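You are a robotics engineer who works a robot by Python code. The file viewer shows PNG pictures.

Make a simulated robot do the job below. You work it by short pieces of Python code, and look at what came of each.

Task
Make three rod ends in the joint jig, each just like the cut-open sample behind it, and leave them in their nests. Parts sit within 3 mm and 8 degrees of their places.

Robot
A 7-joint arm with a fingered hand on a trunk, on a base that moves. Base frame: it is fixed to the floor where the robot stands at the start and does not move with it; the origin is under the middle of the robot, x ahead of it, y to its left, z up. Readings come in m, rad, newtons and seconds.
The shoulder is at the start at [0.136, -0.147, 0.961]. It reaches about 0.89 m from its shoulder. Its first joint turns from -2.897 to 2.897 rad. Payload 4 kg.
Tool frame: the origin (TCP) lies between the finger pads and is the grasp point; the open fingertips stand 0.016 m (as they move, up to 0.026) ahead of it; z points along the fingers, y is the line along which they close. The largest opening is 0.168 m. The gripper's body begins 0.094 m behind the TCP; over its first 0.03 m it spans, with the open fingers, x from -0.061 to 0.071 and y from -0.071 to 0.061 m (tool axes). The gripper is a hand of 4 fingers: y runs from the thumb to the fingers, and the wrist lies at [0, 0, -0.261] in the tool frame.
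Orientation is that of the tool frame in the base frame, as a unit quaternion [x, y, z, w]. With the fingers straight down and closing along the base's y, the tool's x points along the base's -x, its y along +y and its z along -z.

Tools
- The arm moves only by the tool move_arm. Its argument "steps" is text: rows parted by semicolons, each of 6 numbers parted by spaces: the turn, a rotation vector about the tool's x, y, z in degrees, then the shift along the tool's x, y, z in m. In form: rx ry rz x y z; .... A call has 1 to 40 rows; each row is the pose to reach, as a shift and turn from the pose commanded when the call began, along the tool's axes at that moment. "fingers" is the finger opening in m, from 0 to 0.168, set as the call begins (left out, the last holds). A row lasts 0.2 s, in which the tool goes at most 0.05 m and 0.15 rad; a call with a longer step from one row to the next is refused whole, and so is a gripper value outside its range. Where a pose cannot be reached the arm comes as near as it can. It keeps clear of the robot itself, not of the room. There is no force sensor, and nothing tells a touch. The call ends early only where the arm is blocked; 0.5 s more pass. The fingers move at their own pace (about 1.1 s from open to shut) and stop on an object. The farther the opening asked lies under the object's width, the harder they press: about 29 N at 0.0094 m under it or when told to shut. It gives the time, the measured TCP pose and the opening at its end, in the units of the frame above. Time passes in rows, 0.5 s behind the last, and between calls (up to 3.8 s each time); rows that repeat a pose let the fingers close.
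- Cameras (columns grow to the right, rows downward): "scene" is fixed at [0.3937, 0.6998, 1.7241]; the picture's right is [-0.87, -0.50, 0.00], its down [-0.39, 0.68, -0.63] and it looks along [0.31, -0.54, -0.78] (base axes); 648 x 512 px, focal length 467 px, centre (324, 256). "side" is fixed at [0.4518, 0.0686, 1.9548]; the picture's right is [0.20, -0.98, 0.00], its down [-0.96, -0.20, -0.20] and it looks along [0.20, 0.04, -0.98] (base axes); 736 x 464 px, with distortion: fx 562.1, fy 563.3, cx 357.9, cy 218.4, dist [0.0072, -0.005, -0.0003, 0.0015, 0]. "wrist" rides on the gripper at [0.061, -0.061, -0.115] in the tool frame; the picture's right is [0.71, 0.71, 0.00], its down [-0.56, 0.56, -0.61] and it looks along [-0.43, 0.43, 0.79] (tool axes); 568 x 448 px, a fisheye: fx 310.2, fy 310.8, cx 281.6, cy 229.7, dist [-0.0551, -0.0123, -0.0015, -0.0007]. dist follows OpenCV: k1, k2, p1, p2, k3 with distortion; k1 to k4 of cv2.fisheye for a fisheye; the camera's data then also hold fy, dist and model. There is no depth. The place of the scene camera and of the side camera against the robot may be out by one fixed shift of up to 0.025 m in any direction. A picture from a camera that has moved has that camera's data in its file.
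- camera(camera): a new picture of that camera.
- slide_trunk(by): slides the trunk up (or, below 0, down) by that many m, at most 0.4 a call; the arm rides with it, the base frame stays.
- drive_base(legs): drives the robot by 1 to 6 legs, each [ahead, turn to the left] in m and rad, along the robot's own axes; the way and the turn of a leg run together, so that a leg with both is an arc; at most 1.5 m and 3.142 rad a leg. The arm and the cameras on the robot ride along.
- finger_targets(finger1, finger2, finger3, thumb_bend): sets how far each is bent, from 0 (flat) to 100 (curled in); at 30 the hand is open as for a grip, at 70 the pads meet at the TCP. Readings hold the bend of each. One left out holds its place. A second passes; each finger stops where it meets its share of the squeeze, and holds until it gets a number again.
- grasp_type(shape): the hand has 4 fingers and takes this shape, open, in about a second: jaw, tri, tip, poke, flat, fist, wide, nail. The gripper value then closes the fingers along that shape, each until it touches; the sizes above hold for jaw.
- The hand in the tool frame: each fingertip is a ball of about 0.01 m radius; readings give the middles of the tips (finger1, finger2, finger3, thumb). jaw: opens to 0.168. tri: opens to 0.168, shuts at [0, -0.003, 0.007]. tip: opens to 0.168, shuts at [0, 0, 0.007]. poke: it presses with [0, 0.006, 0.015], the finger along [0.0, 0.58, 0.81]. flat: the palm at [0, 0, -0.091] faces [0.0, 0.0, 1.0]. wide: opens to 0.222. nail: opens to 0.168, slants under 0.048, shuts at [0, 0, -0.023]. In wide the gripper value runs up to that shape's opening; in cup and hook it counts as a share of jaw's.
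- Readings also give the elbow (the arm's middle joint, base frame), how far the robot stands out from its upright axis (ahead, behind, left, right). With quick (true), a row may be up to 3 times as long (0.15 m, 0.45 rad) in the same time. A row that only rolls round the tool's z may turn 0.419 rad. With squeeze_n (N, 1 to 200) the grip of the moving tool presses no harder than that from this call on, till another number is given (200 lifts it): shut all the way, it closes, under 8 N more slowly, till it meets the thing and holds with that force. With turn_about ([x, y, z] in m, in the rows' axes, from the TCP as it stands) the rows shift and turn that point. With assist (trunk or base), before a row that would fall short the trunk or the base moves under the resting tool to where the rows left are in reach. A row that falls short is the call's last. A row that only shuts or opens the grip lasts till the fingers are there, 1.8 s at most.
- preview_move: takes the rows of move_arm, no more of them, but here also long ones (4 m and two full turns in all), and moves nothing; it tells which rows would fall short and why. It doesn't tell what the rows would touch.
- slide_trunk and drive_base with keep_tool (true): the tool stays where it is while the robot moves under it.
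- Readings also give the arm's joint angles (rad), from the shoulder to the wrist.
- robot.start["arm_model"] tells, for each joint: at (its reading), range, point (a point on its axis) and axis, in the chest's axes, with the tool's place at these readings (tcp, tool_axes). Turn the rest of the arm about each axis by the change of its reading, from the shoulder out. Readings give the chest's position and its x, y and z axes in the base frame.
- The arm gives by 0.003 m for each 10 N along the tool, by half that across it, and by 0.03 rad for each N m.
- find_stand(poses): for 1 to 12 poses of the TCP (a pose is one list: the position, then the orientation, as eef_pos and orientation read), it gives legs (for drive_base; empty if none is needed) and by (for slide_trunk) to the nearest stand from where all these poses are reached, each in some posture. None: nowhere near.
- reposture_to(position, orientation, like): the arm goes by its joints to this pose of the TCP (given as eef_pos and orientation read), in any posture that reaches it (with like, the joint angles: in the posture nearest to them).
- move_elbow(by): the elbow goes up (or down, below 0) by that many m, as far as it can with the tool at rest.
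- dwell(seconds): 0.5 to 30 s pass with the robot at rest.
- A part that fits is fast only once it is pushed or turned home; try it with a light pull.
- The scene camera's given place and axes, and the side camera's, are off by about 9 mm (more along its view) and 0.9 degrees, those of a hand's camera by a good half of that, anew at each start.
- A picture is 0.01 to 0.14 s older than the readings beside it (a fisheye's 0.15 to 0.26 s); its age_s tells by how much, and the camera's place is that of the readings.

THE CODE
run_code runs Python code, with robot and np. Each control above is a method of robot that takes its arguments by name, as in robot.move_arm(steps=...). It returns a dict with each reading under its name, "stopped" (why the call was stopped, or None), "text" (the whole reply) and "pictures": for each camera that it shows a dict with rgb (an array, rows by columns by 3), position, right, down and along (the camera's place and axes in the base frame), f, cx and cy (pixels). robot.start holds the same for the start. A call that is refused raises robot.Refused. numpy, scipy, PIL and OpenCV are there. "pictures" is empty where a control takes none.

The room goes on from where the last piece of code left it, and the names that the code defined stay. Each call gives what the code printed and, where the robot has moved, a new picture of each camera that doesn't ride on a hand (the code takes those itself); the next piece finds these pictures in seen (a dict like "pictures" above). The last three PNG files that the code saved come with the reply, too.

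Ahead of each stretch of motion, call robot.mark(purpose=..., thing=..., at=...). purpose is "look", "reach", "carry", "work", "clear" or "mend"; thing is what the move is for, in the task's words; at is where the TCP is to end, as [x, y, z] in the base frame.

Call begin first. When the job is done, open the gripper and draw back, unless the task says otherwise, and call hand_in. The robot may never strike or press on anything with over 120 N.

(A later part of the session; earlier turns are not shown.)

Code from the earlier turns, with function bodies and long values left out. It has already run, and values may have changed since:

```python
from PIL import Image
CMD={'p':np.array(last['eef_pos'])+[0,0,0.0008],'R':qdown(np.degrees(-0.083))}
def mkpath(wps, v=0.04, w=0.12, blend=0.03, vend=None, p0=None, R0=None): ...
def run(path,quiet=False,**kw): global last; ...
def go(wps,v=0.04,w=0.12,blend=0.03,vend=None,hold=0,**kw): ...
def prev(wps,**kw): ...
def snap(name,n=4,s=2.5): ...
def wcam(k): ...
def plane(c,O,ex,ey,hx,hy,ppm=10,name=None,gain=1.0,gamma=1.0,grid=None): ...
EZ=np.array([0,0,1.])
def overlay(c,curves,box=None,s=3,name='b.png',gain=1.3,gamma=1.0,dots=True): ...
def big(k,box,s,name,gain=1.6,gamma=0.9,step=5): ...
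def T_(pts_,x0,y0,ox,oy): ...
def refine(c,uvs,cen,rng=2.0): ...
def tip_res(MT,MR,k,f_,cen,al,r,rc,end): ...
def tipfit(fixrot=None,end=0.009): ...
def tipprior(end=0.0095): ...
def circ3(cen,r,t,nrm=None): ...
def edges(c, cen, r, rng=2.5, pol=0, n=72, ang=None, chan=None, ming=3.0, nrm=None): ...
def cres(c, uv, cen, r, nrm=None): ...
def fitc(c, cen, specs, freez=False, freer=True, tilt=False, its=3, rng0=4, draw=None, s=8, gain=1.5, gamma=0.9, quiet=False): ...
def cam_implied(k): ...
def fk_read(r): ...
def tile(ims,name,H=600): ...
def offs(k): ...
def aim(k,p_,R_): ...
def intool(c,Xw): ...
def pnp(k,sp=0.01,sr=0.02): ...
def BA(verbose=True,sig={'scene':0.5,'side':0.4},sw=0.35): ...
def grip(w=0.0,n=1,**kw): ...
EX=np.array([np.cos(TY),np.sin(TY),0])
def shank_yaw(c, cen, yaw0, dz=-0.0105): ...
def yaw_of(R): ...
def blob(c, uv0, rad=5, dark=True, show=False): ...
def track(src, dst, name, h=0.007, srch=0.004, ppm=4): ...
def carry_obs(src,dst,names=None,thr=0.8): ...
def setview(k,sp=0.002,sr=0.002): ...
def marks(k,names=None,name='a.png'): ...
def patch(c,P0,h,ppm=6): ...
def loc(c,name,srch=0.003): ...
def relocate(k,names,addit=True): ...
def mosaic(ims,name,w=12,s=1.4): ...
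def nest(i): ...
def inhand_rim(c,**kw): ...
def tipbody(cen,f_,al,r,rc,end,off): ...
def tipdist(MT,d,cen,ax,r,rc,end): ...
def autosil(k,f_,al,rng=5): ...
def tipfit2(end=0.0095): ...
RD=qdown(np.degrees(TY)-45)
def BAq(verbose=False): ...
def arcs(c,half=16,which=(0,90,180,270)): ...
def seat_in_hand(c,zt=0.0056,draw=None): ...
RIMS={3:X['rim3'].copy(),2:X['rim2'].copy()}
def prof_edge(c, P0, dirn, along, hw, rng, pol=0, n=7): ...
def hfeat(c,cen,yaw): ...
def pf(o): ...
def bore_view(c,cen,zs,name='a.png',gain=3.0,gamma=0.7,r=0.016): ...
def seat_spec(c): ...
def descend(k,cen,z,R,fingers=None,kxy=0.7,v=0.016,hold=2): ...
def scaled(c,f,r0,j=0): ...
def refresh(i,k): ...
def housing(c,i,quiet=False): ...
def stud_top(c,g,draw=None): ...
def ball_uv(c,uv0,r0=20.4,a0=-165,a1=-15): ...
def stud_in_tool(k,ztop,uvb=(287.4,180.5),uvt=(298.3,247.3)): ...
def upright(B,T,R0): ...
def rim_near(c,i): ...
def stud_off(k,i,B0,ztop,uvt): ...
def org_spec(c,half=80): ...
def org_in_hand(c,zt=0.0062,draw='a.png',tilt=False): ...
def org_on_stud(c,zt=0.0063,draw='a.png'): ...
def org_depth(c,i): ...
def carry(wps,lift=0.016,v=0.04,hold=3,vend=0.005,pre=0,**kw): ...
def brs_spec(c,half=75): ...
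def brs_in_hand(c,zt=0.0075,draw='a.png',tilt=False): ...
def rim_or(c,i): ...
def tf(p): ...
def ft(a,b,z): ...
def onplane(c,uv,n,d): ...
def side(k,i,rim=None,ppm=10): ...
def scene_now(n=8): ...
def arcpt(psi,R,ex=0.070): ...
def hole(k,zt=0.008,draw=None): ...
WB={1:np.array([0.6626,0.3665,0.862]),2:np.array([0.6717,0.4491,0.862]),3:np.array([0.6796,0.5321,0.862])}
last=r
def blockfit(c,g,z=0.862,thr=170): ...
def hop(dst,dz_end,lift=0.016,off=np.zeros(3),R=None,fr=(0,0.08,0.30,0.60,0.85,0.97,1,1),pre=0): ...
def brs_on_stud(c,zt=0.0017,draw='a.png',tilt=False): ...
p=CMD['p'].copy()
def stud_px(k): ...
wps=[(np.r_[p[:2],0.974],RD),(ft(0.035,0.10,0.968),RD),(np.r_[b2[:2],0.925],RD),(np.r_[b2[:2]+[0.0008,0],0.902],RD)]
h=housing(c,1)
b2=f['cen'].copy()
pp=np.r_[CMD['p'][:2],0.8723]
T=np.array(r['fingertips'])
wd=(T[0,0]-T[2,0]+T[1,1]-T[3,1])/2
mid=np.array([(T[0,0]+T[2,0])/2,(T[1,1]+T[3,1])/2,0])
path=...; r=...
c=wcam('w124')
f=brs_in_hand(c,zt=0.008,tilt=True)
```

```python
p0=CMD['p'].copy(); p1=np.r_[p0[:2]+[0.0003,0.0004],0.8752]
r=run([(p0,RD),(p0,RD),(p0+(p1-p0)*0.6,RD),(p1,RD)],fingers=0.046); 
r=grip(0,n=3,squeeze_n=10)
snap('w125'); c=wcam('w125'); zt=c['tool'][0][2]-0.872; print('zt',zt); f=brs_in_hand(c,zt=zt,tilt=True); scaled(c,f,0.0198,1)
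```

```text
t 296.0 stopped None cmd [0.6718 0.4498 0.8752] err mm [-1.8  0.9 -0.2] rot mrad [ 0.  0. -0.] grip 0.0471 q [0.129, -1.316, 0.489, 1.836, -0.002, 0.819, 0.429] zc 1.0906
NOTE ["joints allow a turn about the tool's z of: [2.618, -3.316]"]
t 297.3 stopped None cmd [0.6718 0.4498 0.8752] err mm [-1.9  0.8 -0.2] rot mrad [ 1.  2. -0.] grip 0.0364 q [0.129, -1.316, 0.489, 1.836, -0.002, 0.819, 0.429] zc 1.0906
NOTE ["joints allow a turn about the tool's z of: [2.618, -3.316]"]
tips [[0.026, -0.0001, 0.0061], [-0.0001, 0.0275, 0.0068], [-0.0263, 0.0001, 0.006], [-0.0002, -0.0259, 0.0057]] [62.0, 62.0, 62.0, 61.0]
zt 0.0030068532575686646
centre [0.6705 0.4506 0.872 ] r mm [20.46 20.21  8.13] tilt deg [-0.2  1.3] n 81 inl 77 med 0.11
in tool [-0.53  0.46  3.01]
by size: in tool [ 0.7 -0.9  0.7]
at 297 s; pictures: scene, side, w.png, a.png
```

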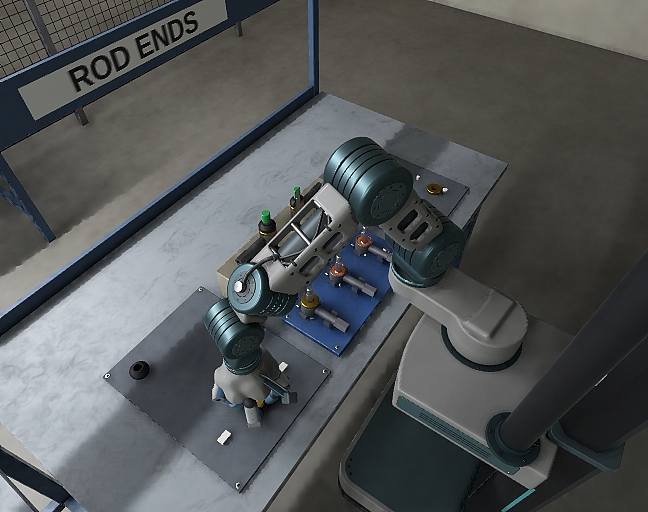

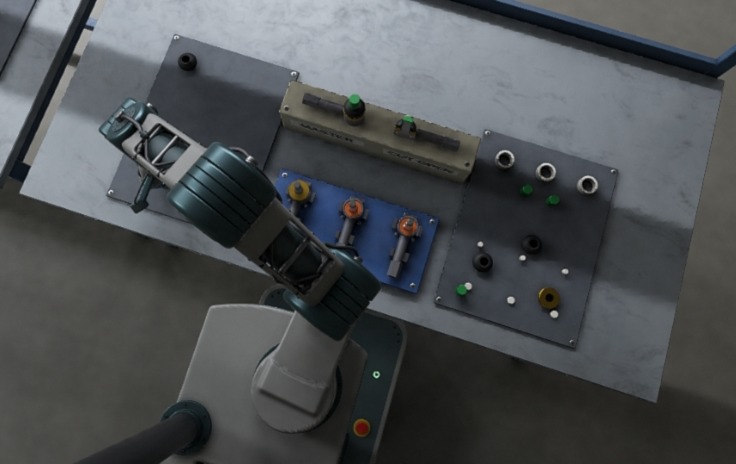

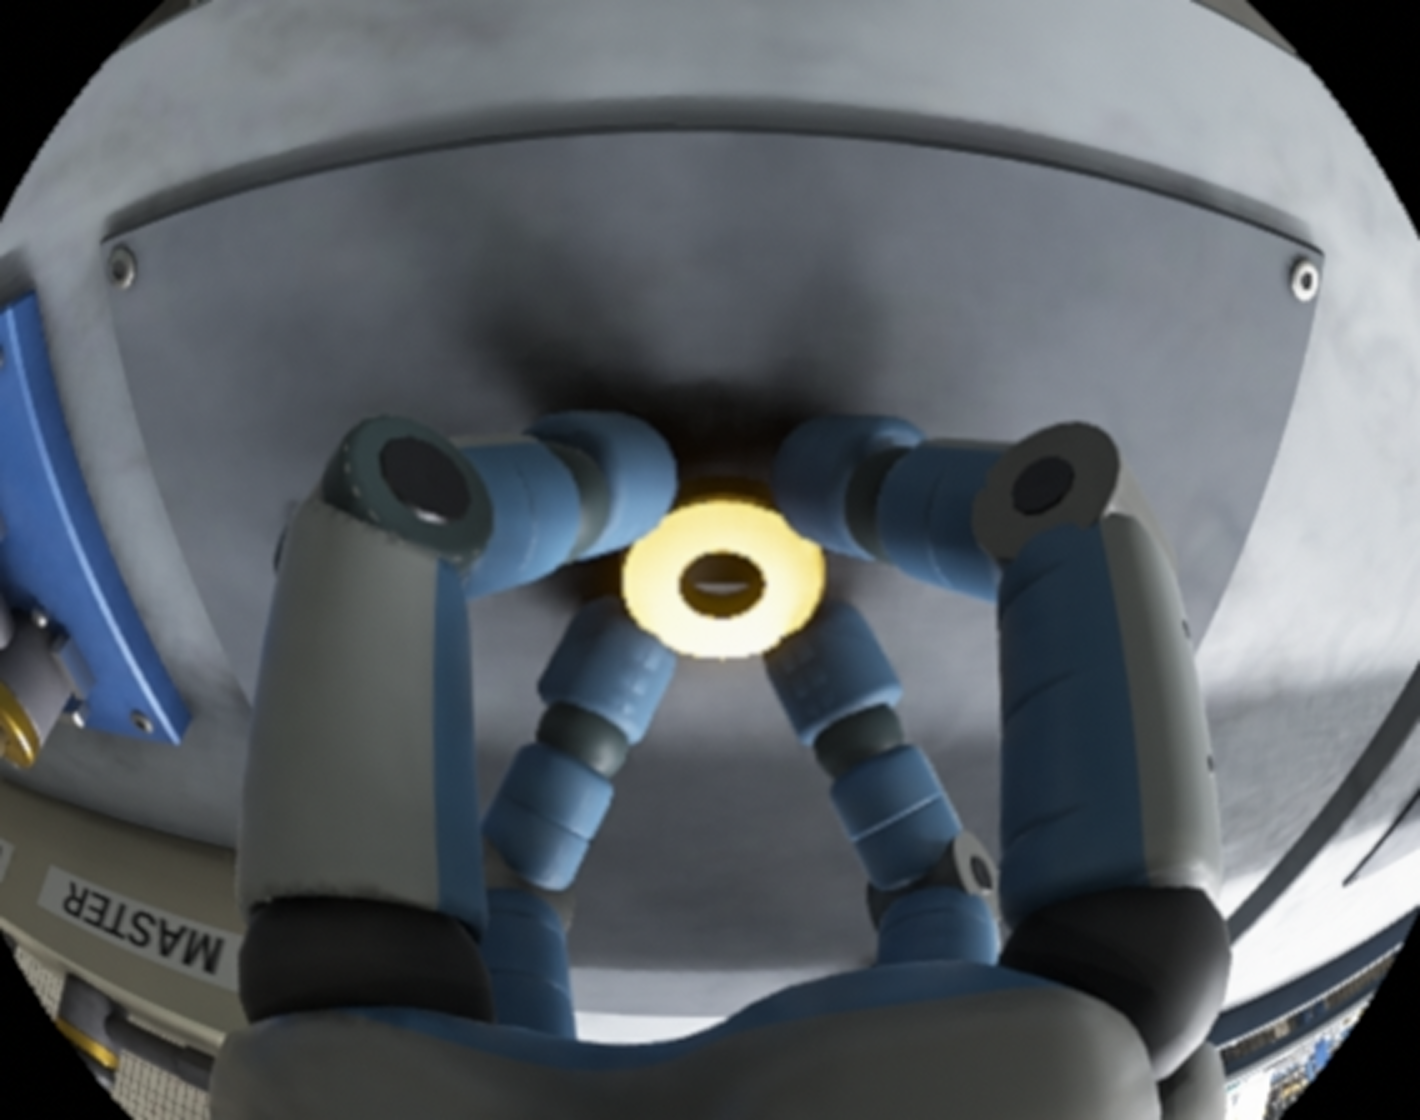

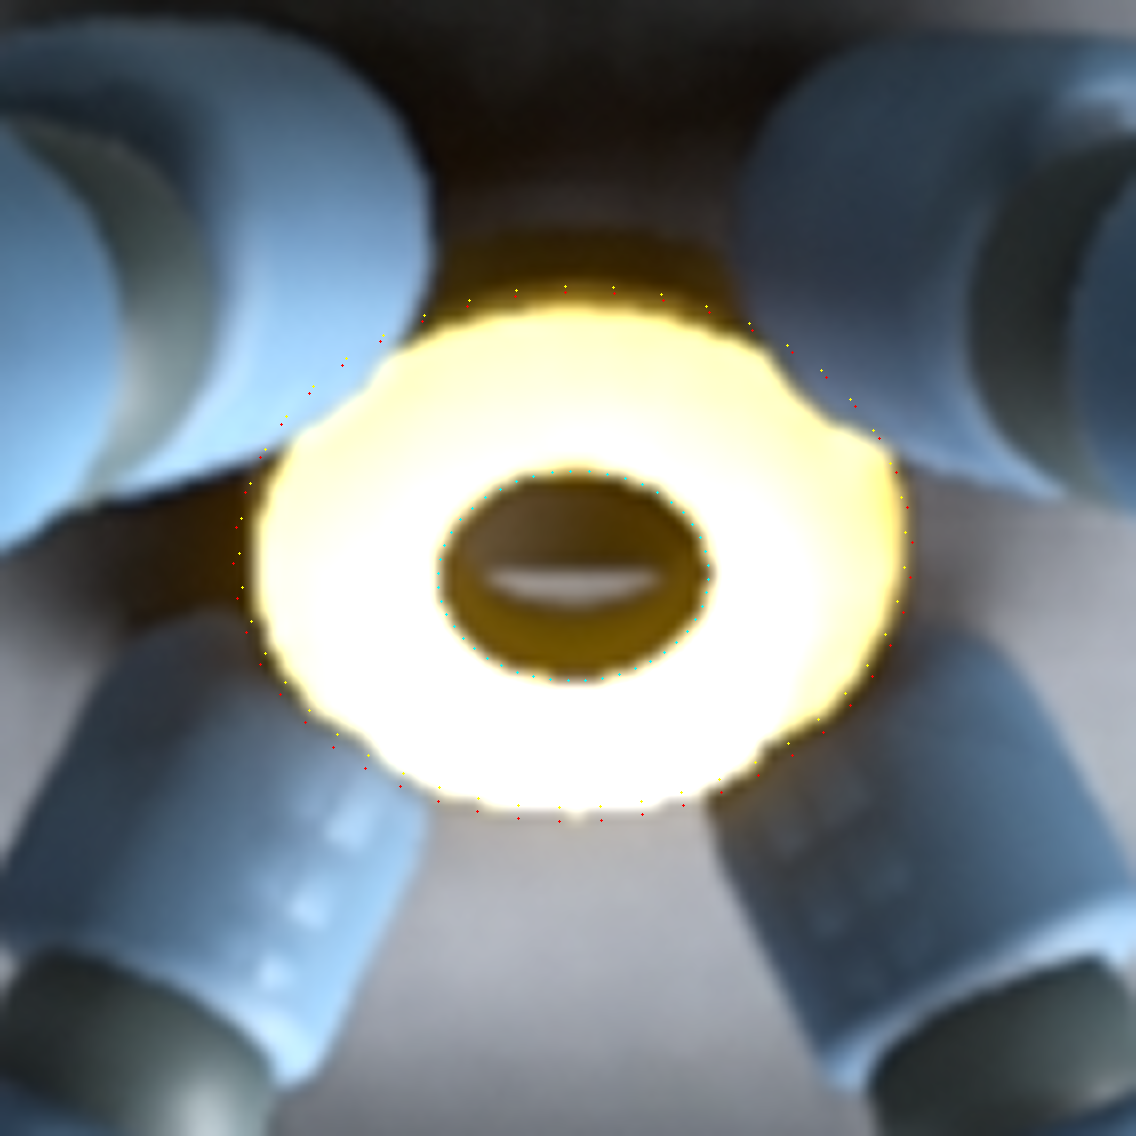

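```python
ZT=0.0027
robot.mark(purpose="carry",thing="brass cover",at=[RIMS[2][0],RIMS[2][1],0.904])
p=CMD['p']
carry([([p[0],p[1]-0.05,0.975],RD),([RIMS[1][0]-0.008,RIMS[1][1]+0.03,0.983],RD),([RIMS[2][0],RIMS[2][1]+0.014,0.980],RD),([RIMS[2][0]+0.0006,RIMS[2][1],0.968],RD)],lift=0.014,v=0.042,hold=3,pre=0)
snap('w126'); c=wcam('w126'); f=brs_in_hand(c,zt=ZT,tilt=True)
rim=rim_or(c,2); h=housing(c,2); print('d mm',(tf(rim)-tf(f['cen']))*1000,(tf(h)-tf(f['cen']))*1000)
ims=[side('w126',2,rim)]+[plane(wcam(k),RIMS[2]+[0,0,0.02],EX,EZ,0.024,0.045,ppm=10,gain=1.4,grid=0.005) for k in('w111','w121')]
Image.fromarray(np.hstack(ims)).save('b.png')
```

```text
t 301.4 stopped None cmd [0.6703 0.1097 0.968 ] err mm [-0.3 -1.  -1.8] rot mrad [ 1.  2. -0.] grip 0.0366 q [0.782, -1.26, -0.176, 2.33, -0.002, 0.988, -0.278] zc 1.0906
NOTE ["joints allow a turn about the tool's z of: [3.316, -2.618]"]
centre [0.6706 0.1093 0.9638] r mm [20.45 19.76  8.19] tilt deg [0.2 1. ] n 90 inl 85 med 0.10
in tool [-0.34  0.64  2.7 ]
centre [0.67   0.1094 0.8933] r mm [19.3 16.8] tilt deg [ 0. -0.] n 44 inl 35 med 0.17
housing {'hexin': -0.96, 'hexout': 0.76, 'hx': 0.5, 'hxw': -3.92, 'tp': -1.86, 'tpw': 0.32, 'sh': -1.34, 'shw': 0.88, 'bore': -0.68} dx,dy 0.56 -0.1
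d mm [[ -0.607    0.0504 -70.5162]] [[ -0.3485   0.233  -70.5162]]
at 301 s; pictures: scene, side, w.png, a.png, b.png
```

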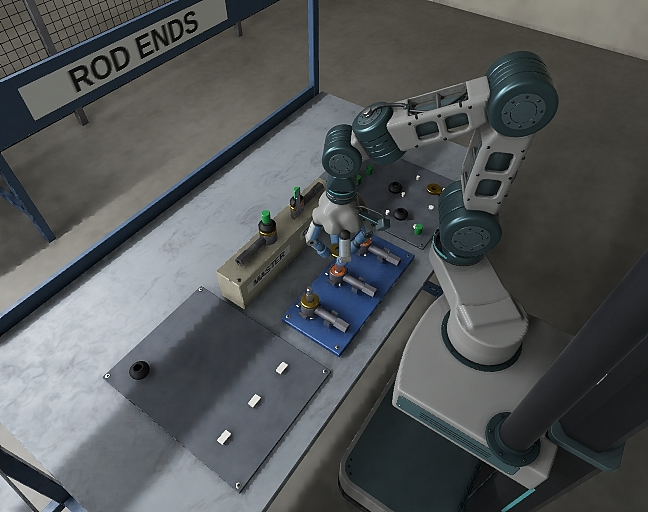

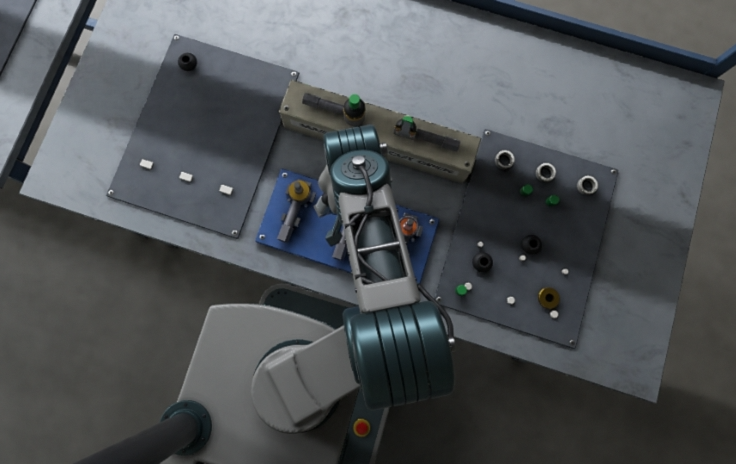

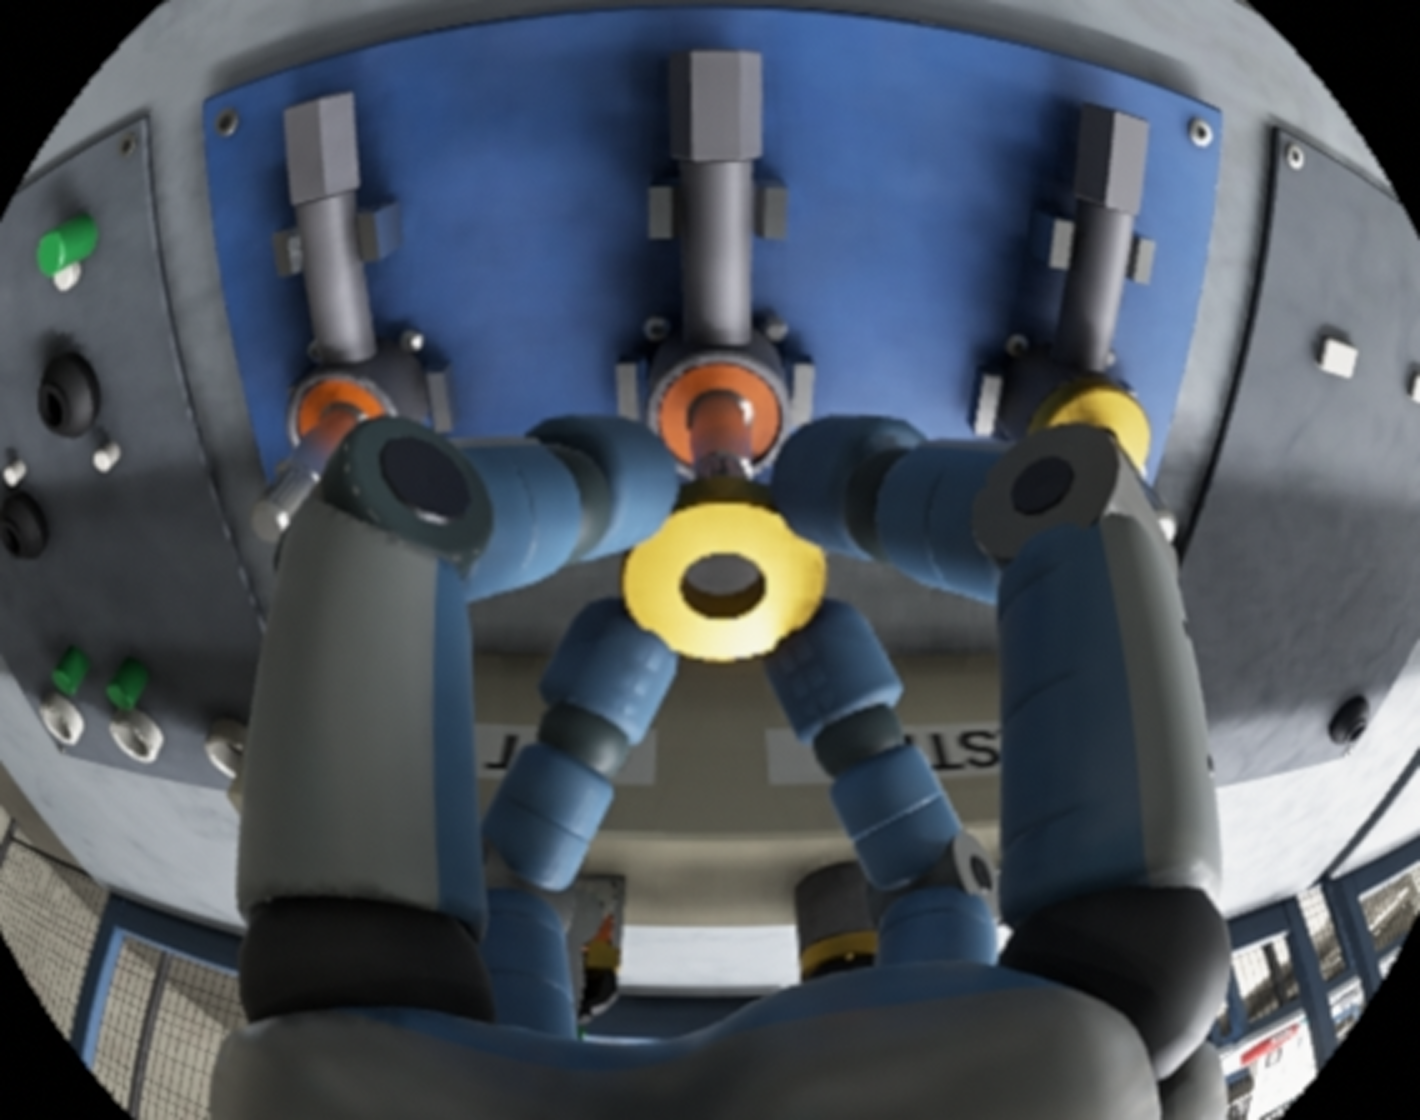

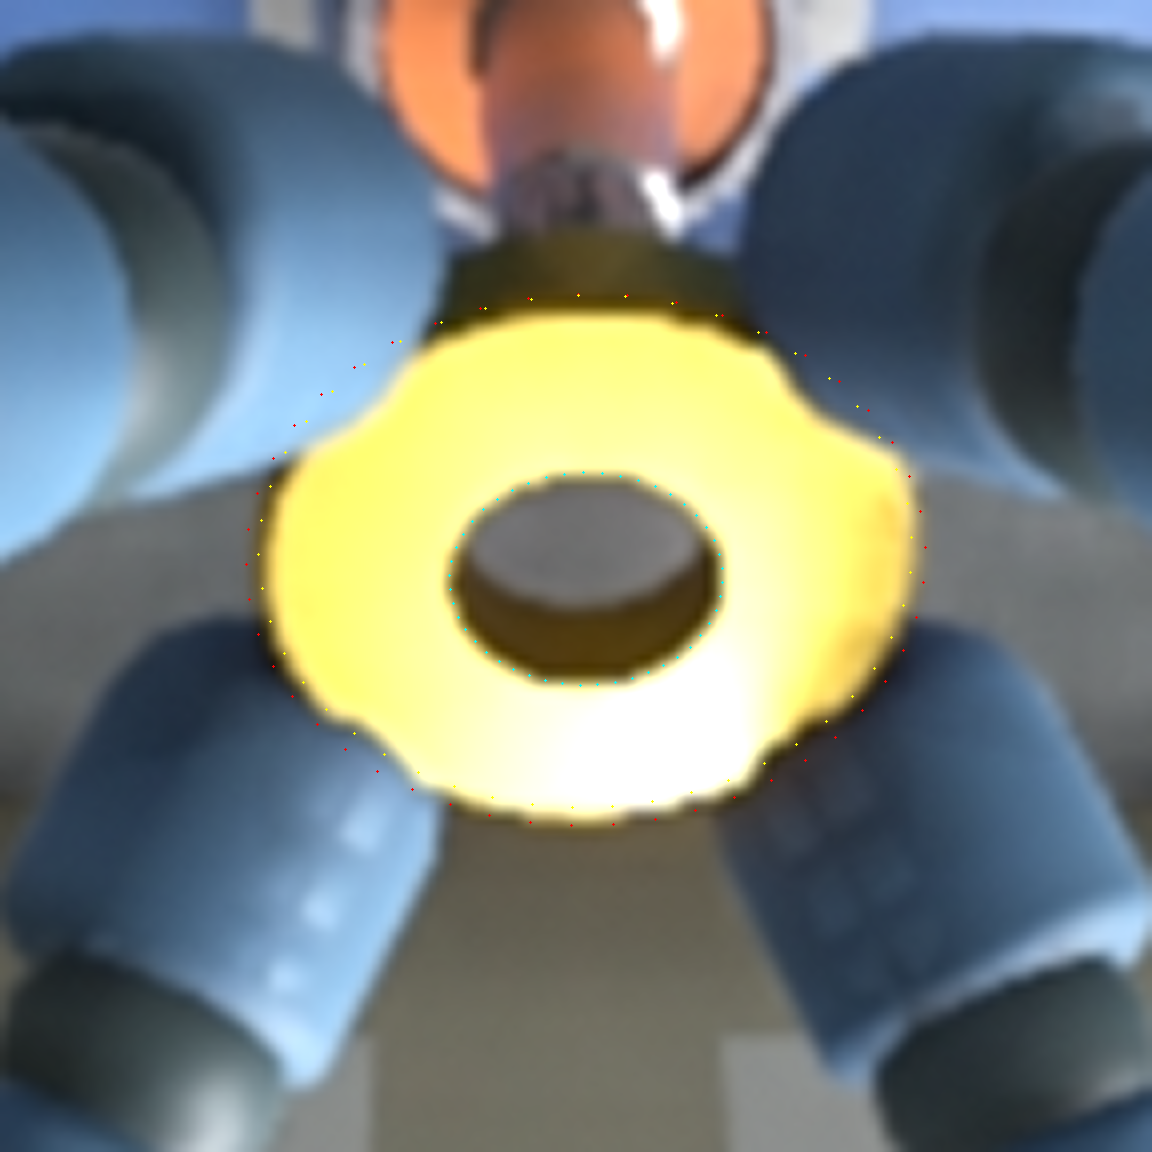

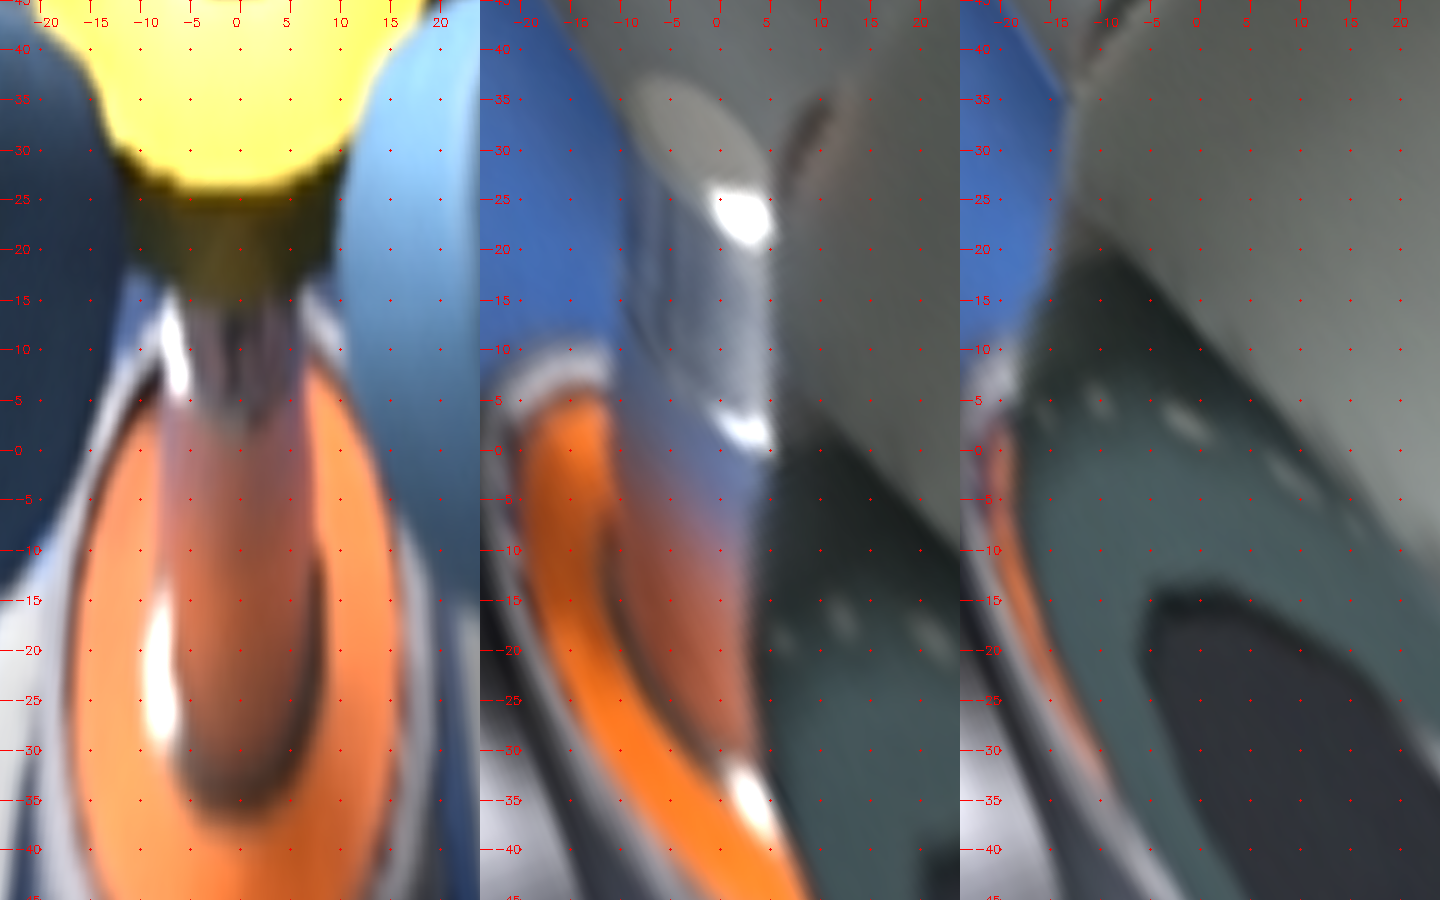

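```python
d=((rim+h)/2-f['cen']); d[2]=0; p=CMD['p']+0.85*d
go([([p[0],p[1],0.961],RD),([p[0],p[1],0.921],RD)],v=0.014,vend=0.004,blend=0.004,hold=2)
snap('w127'); c=wcam('w127')
f=brs_on_stud(c,zt=ZT); h=housing(c,2); print((tf(h)-tf(f['cen']))*1000); print(last['fingertips'])
```

```text
t 303.1 stopped None cmd [0.6699 0.1099 0.921 ] err mm [ 0.6 -1.   1.4] rot mrad [ 1.  2. -0.] grip 0.0366 q [0.771, -1.248, -0.08, 2.414, -0.002, 0.808, -0.281] zc 1.0906
NOTE ["joints allow a turn about the tool's z of: [3.316, -2.618]"]
centre [0.671  0.109  0.9196] r mm [19.8   8.25] tilt deg [ 0. -0.] n 51 inl 43 med 0.25
in tool [-0.42  0.67  2.7 ]
housing {'hexin': -0.88, 'hexout': 0.68, 'hx': 0.28, 'hxw': -4.36, 'tp': 0.0, 'tpw': 4.92, 'sh': -1.5, 'shw': 0.64, 'bore': -0.44} dx,dy 0.56 -0.06
[[ -0.817    0.5366 -26.2568]]
[[0.026, -0.0001, 0.0061], [-0.0001, 0.0275, 0.0068], [-0.0261, 0.0006, 0.0054], [-0.0002, -0.0259, 0.0057]]
at 303 s; pictures: scene, side, w.png, a.png
```

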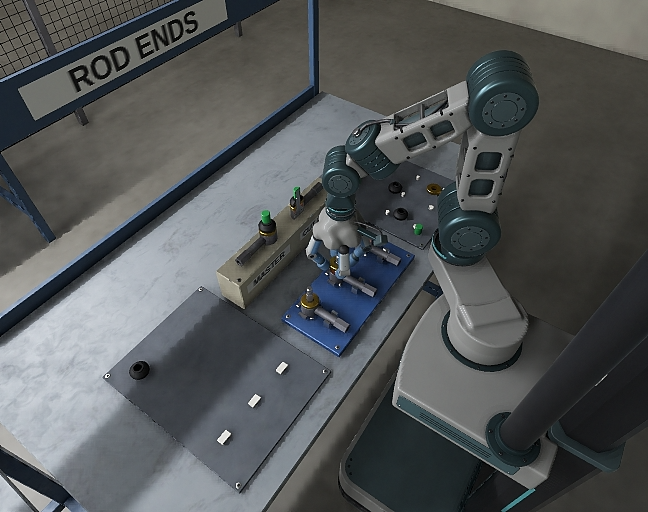

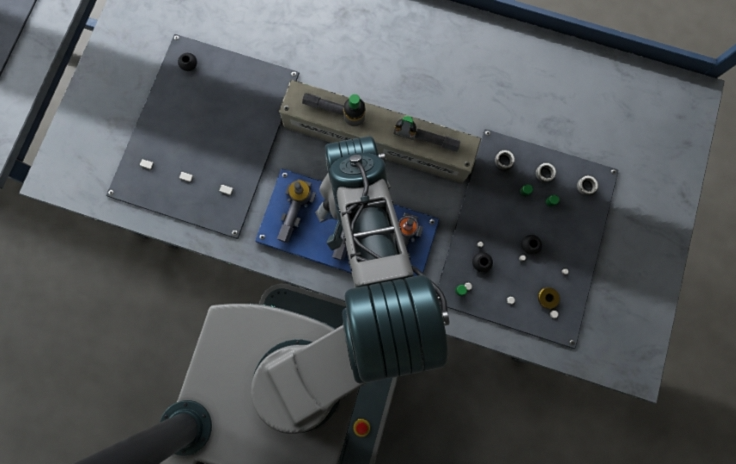

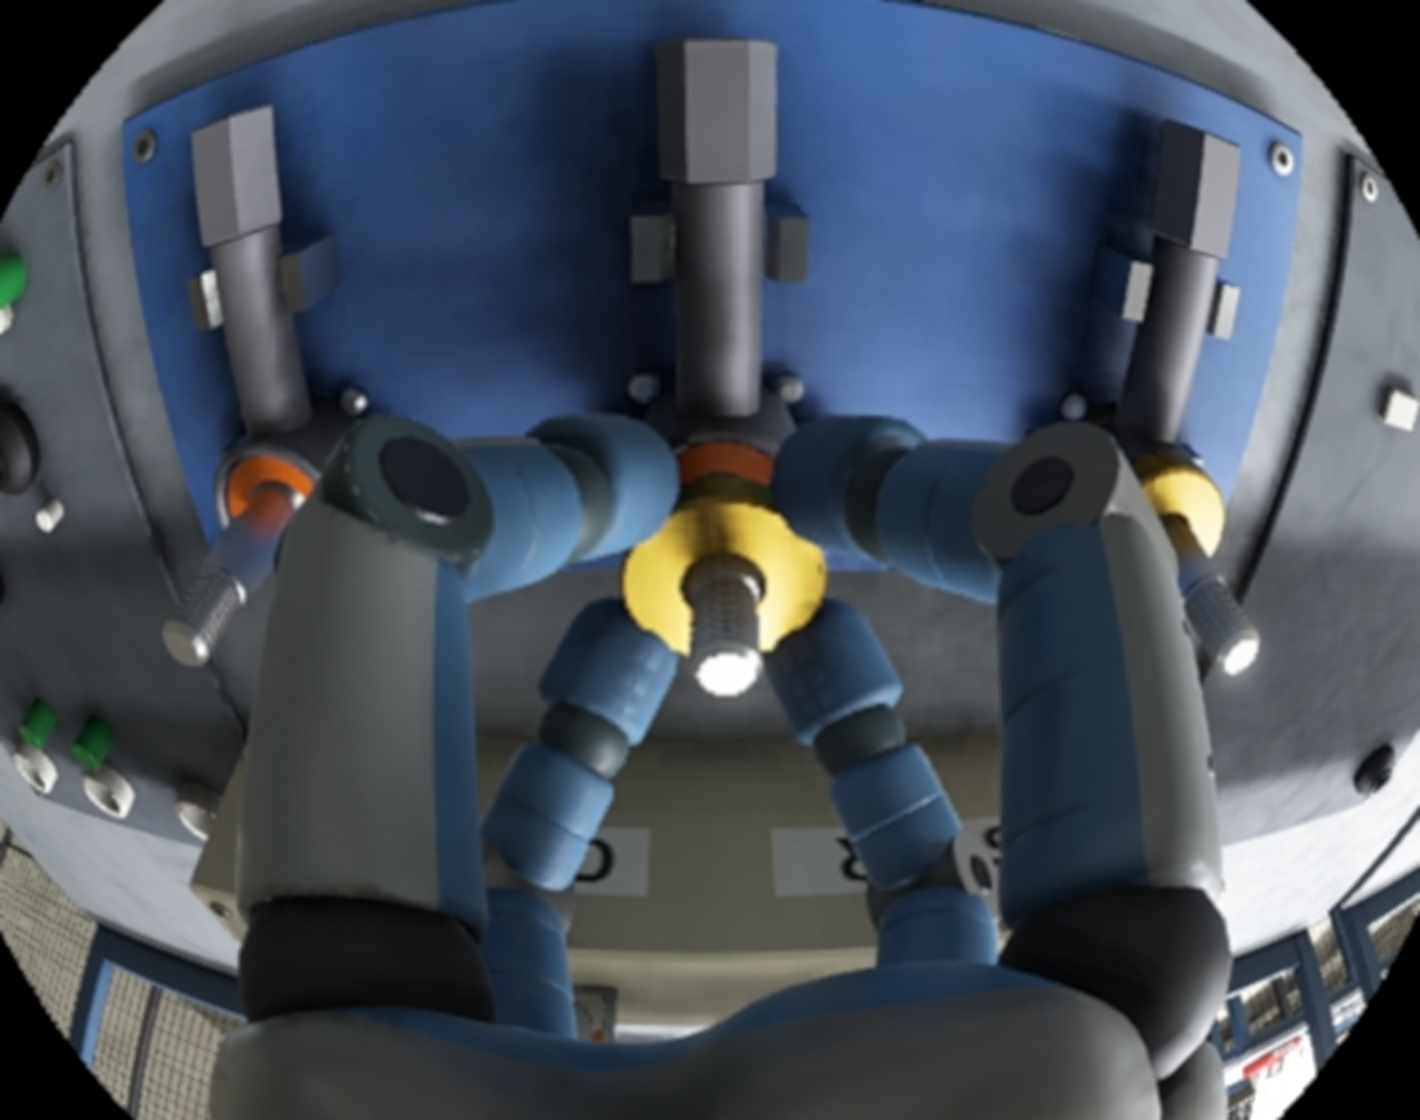

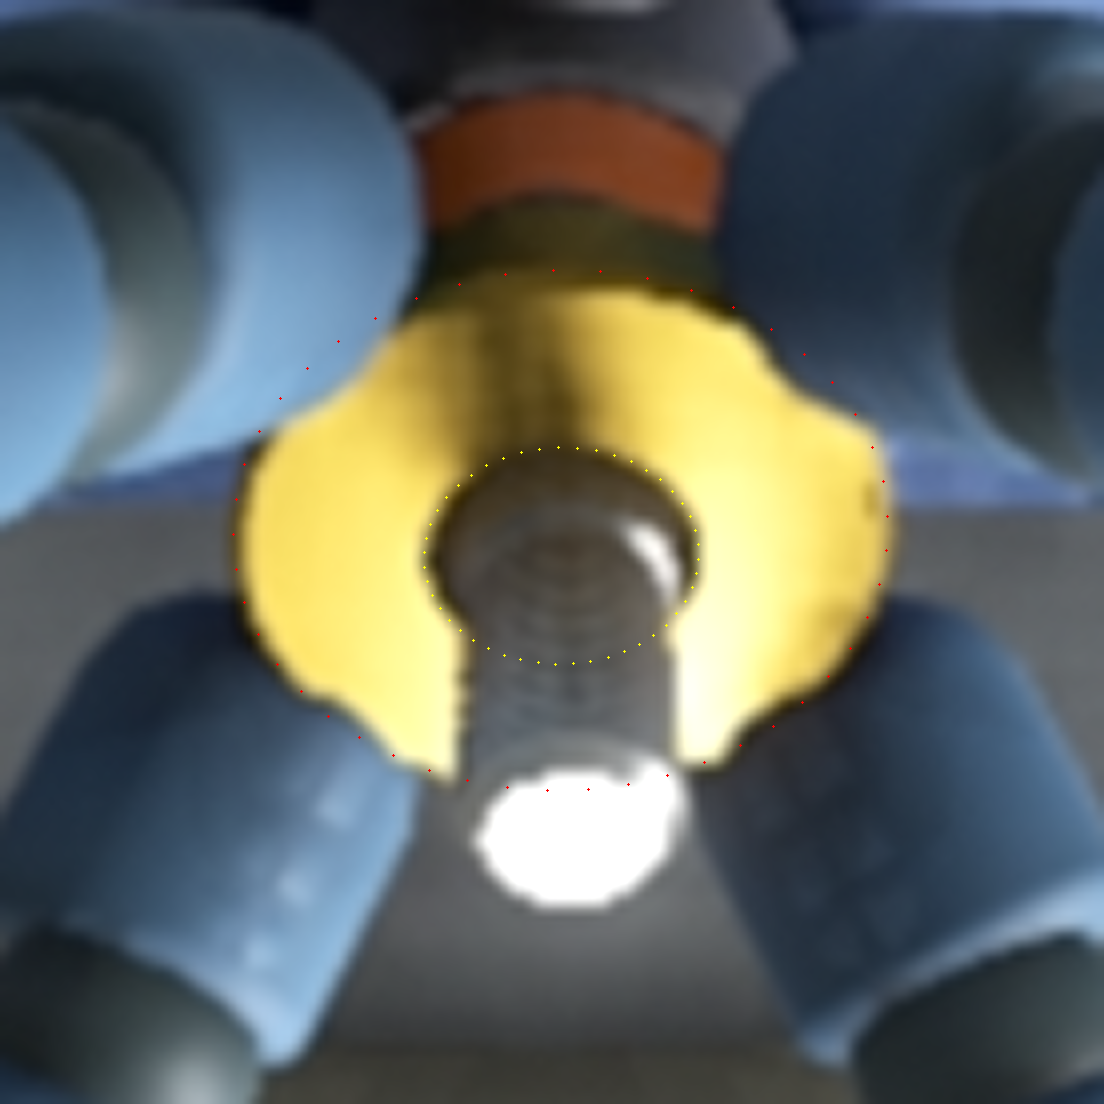

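```python
robot.mark(purpose="work",thing="brass cover",at=[RIMS[2][0],RIMS[2][1],0.904])
d=h-f['cen']; d[2]=0; p=CMD['p']+0.75*d
path=[(np.r_[p[:2],z],RD) for z in(0.916,0.9105,0.9065,0.904,0.9015,0.8985,0.8955,0.8955,0.8955)]
r=run(path,fingers=0.0,squeeze_n=20); print(r['fingertips'])
snap('w128'); c=wcam('w128'); zt=c['tool'][0][2]-0.9013; f=brs_on_stud(c,zt=zt); h=housing(c,2); print((tf(h)-tf(f['cen']))*1000, offs('w128')[0],stud_px('w128'))
Image.fromarray(np.hstack([big(k,(245,5,340,325),3,None,gain=1.8,gamma=0.75,step=10) for k in('w114','w128')])).resize((855,1440)).save('b.png')
```

```text
t 305.0 stopped None cmd [0.6693 0.1103 0.8955] err mm [-0.8  0.1  8. ] rot mrad [ 0.  0. -0.] grip 0.0372 q [0.869, -1.367, 0.03, 2.379, 0.0, 0.733, -0.26] zc 1.0913
NOTE ["joints allow a turn about the tool's z of: [3.316, -2.618]"]
[[0.0245, -0.0002, 0.0063], [-0.0002, 0.0258, 0.0054], [-0.0261, 0.0006, 0.0054], [-0.0002, -0.0248, 0.0046]]
centre [0.6689 0.1097 0.9013] r mm [19.8   8.25] tilt deg [ 0. -0.] n 51 inl 44 med 0.15
in tool [-0.76  0.64  1.7 ]
housing {'hexin': -1.96, 'hexout': -0.2, 'hx': -1.48, 'hxw': 0.44, 'tp': -1.52, 'tpw': 0.28, 'sh': -0.98, 'shw': 0.32, 'bore': -1.0} dx,dy -0.42 0.03
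[[ 0.3793  0.1611 -8.    ]] [-0.0014 -0.0005  0.0075] (array([293.  , 304.56]), 288)
at 305 s; pictures: scene, side, w.png, a.png, b.png
```

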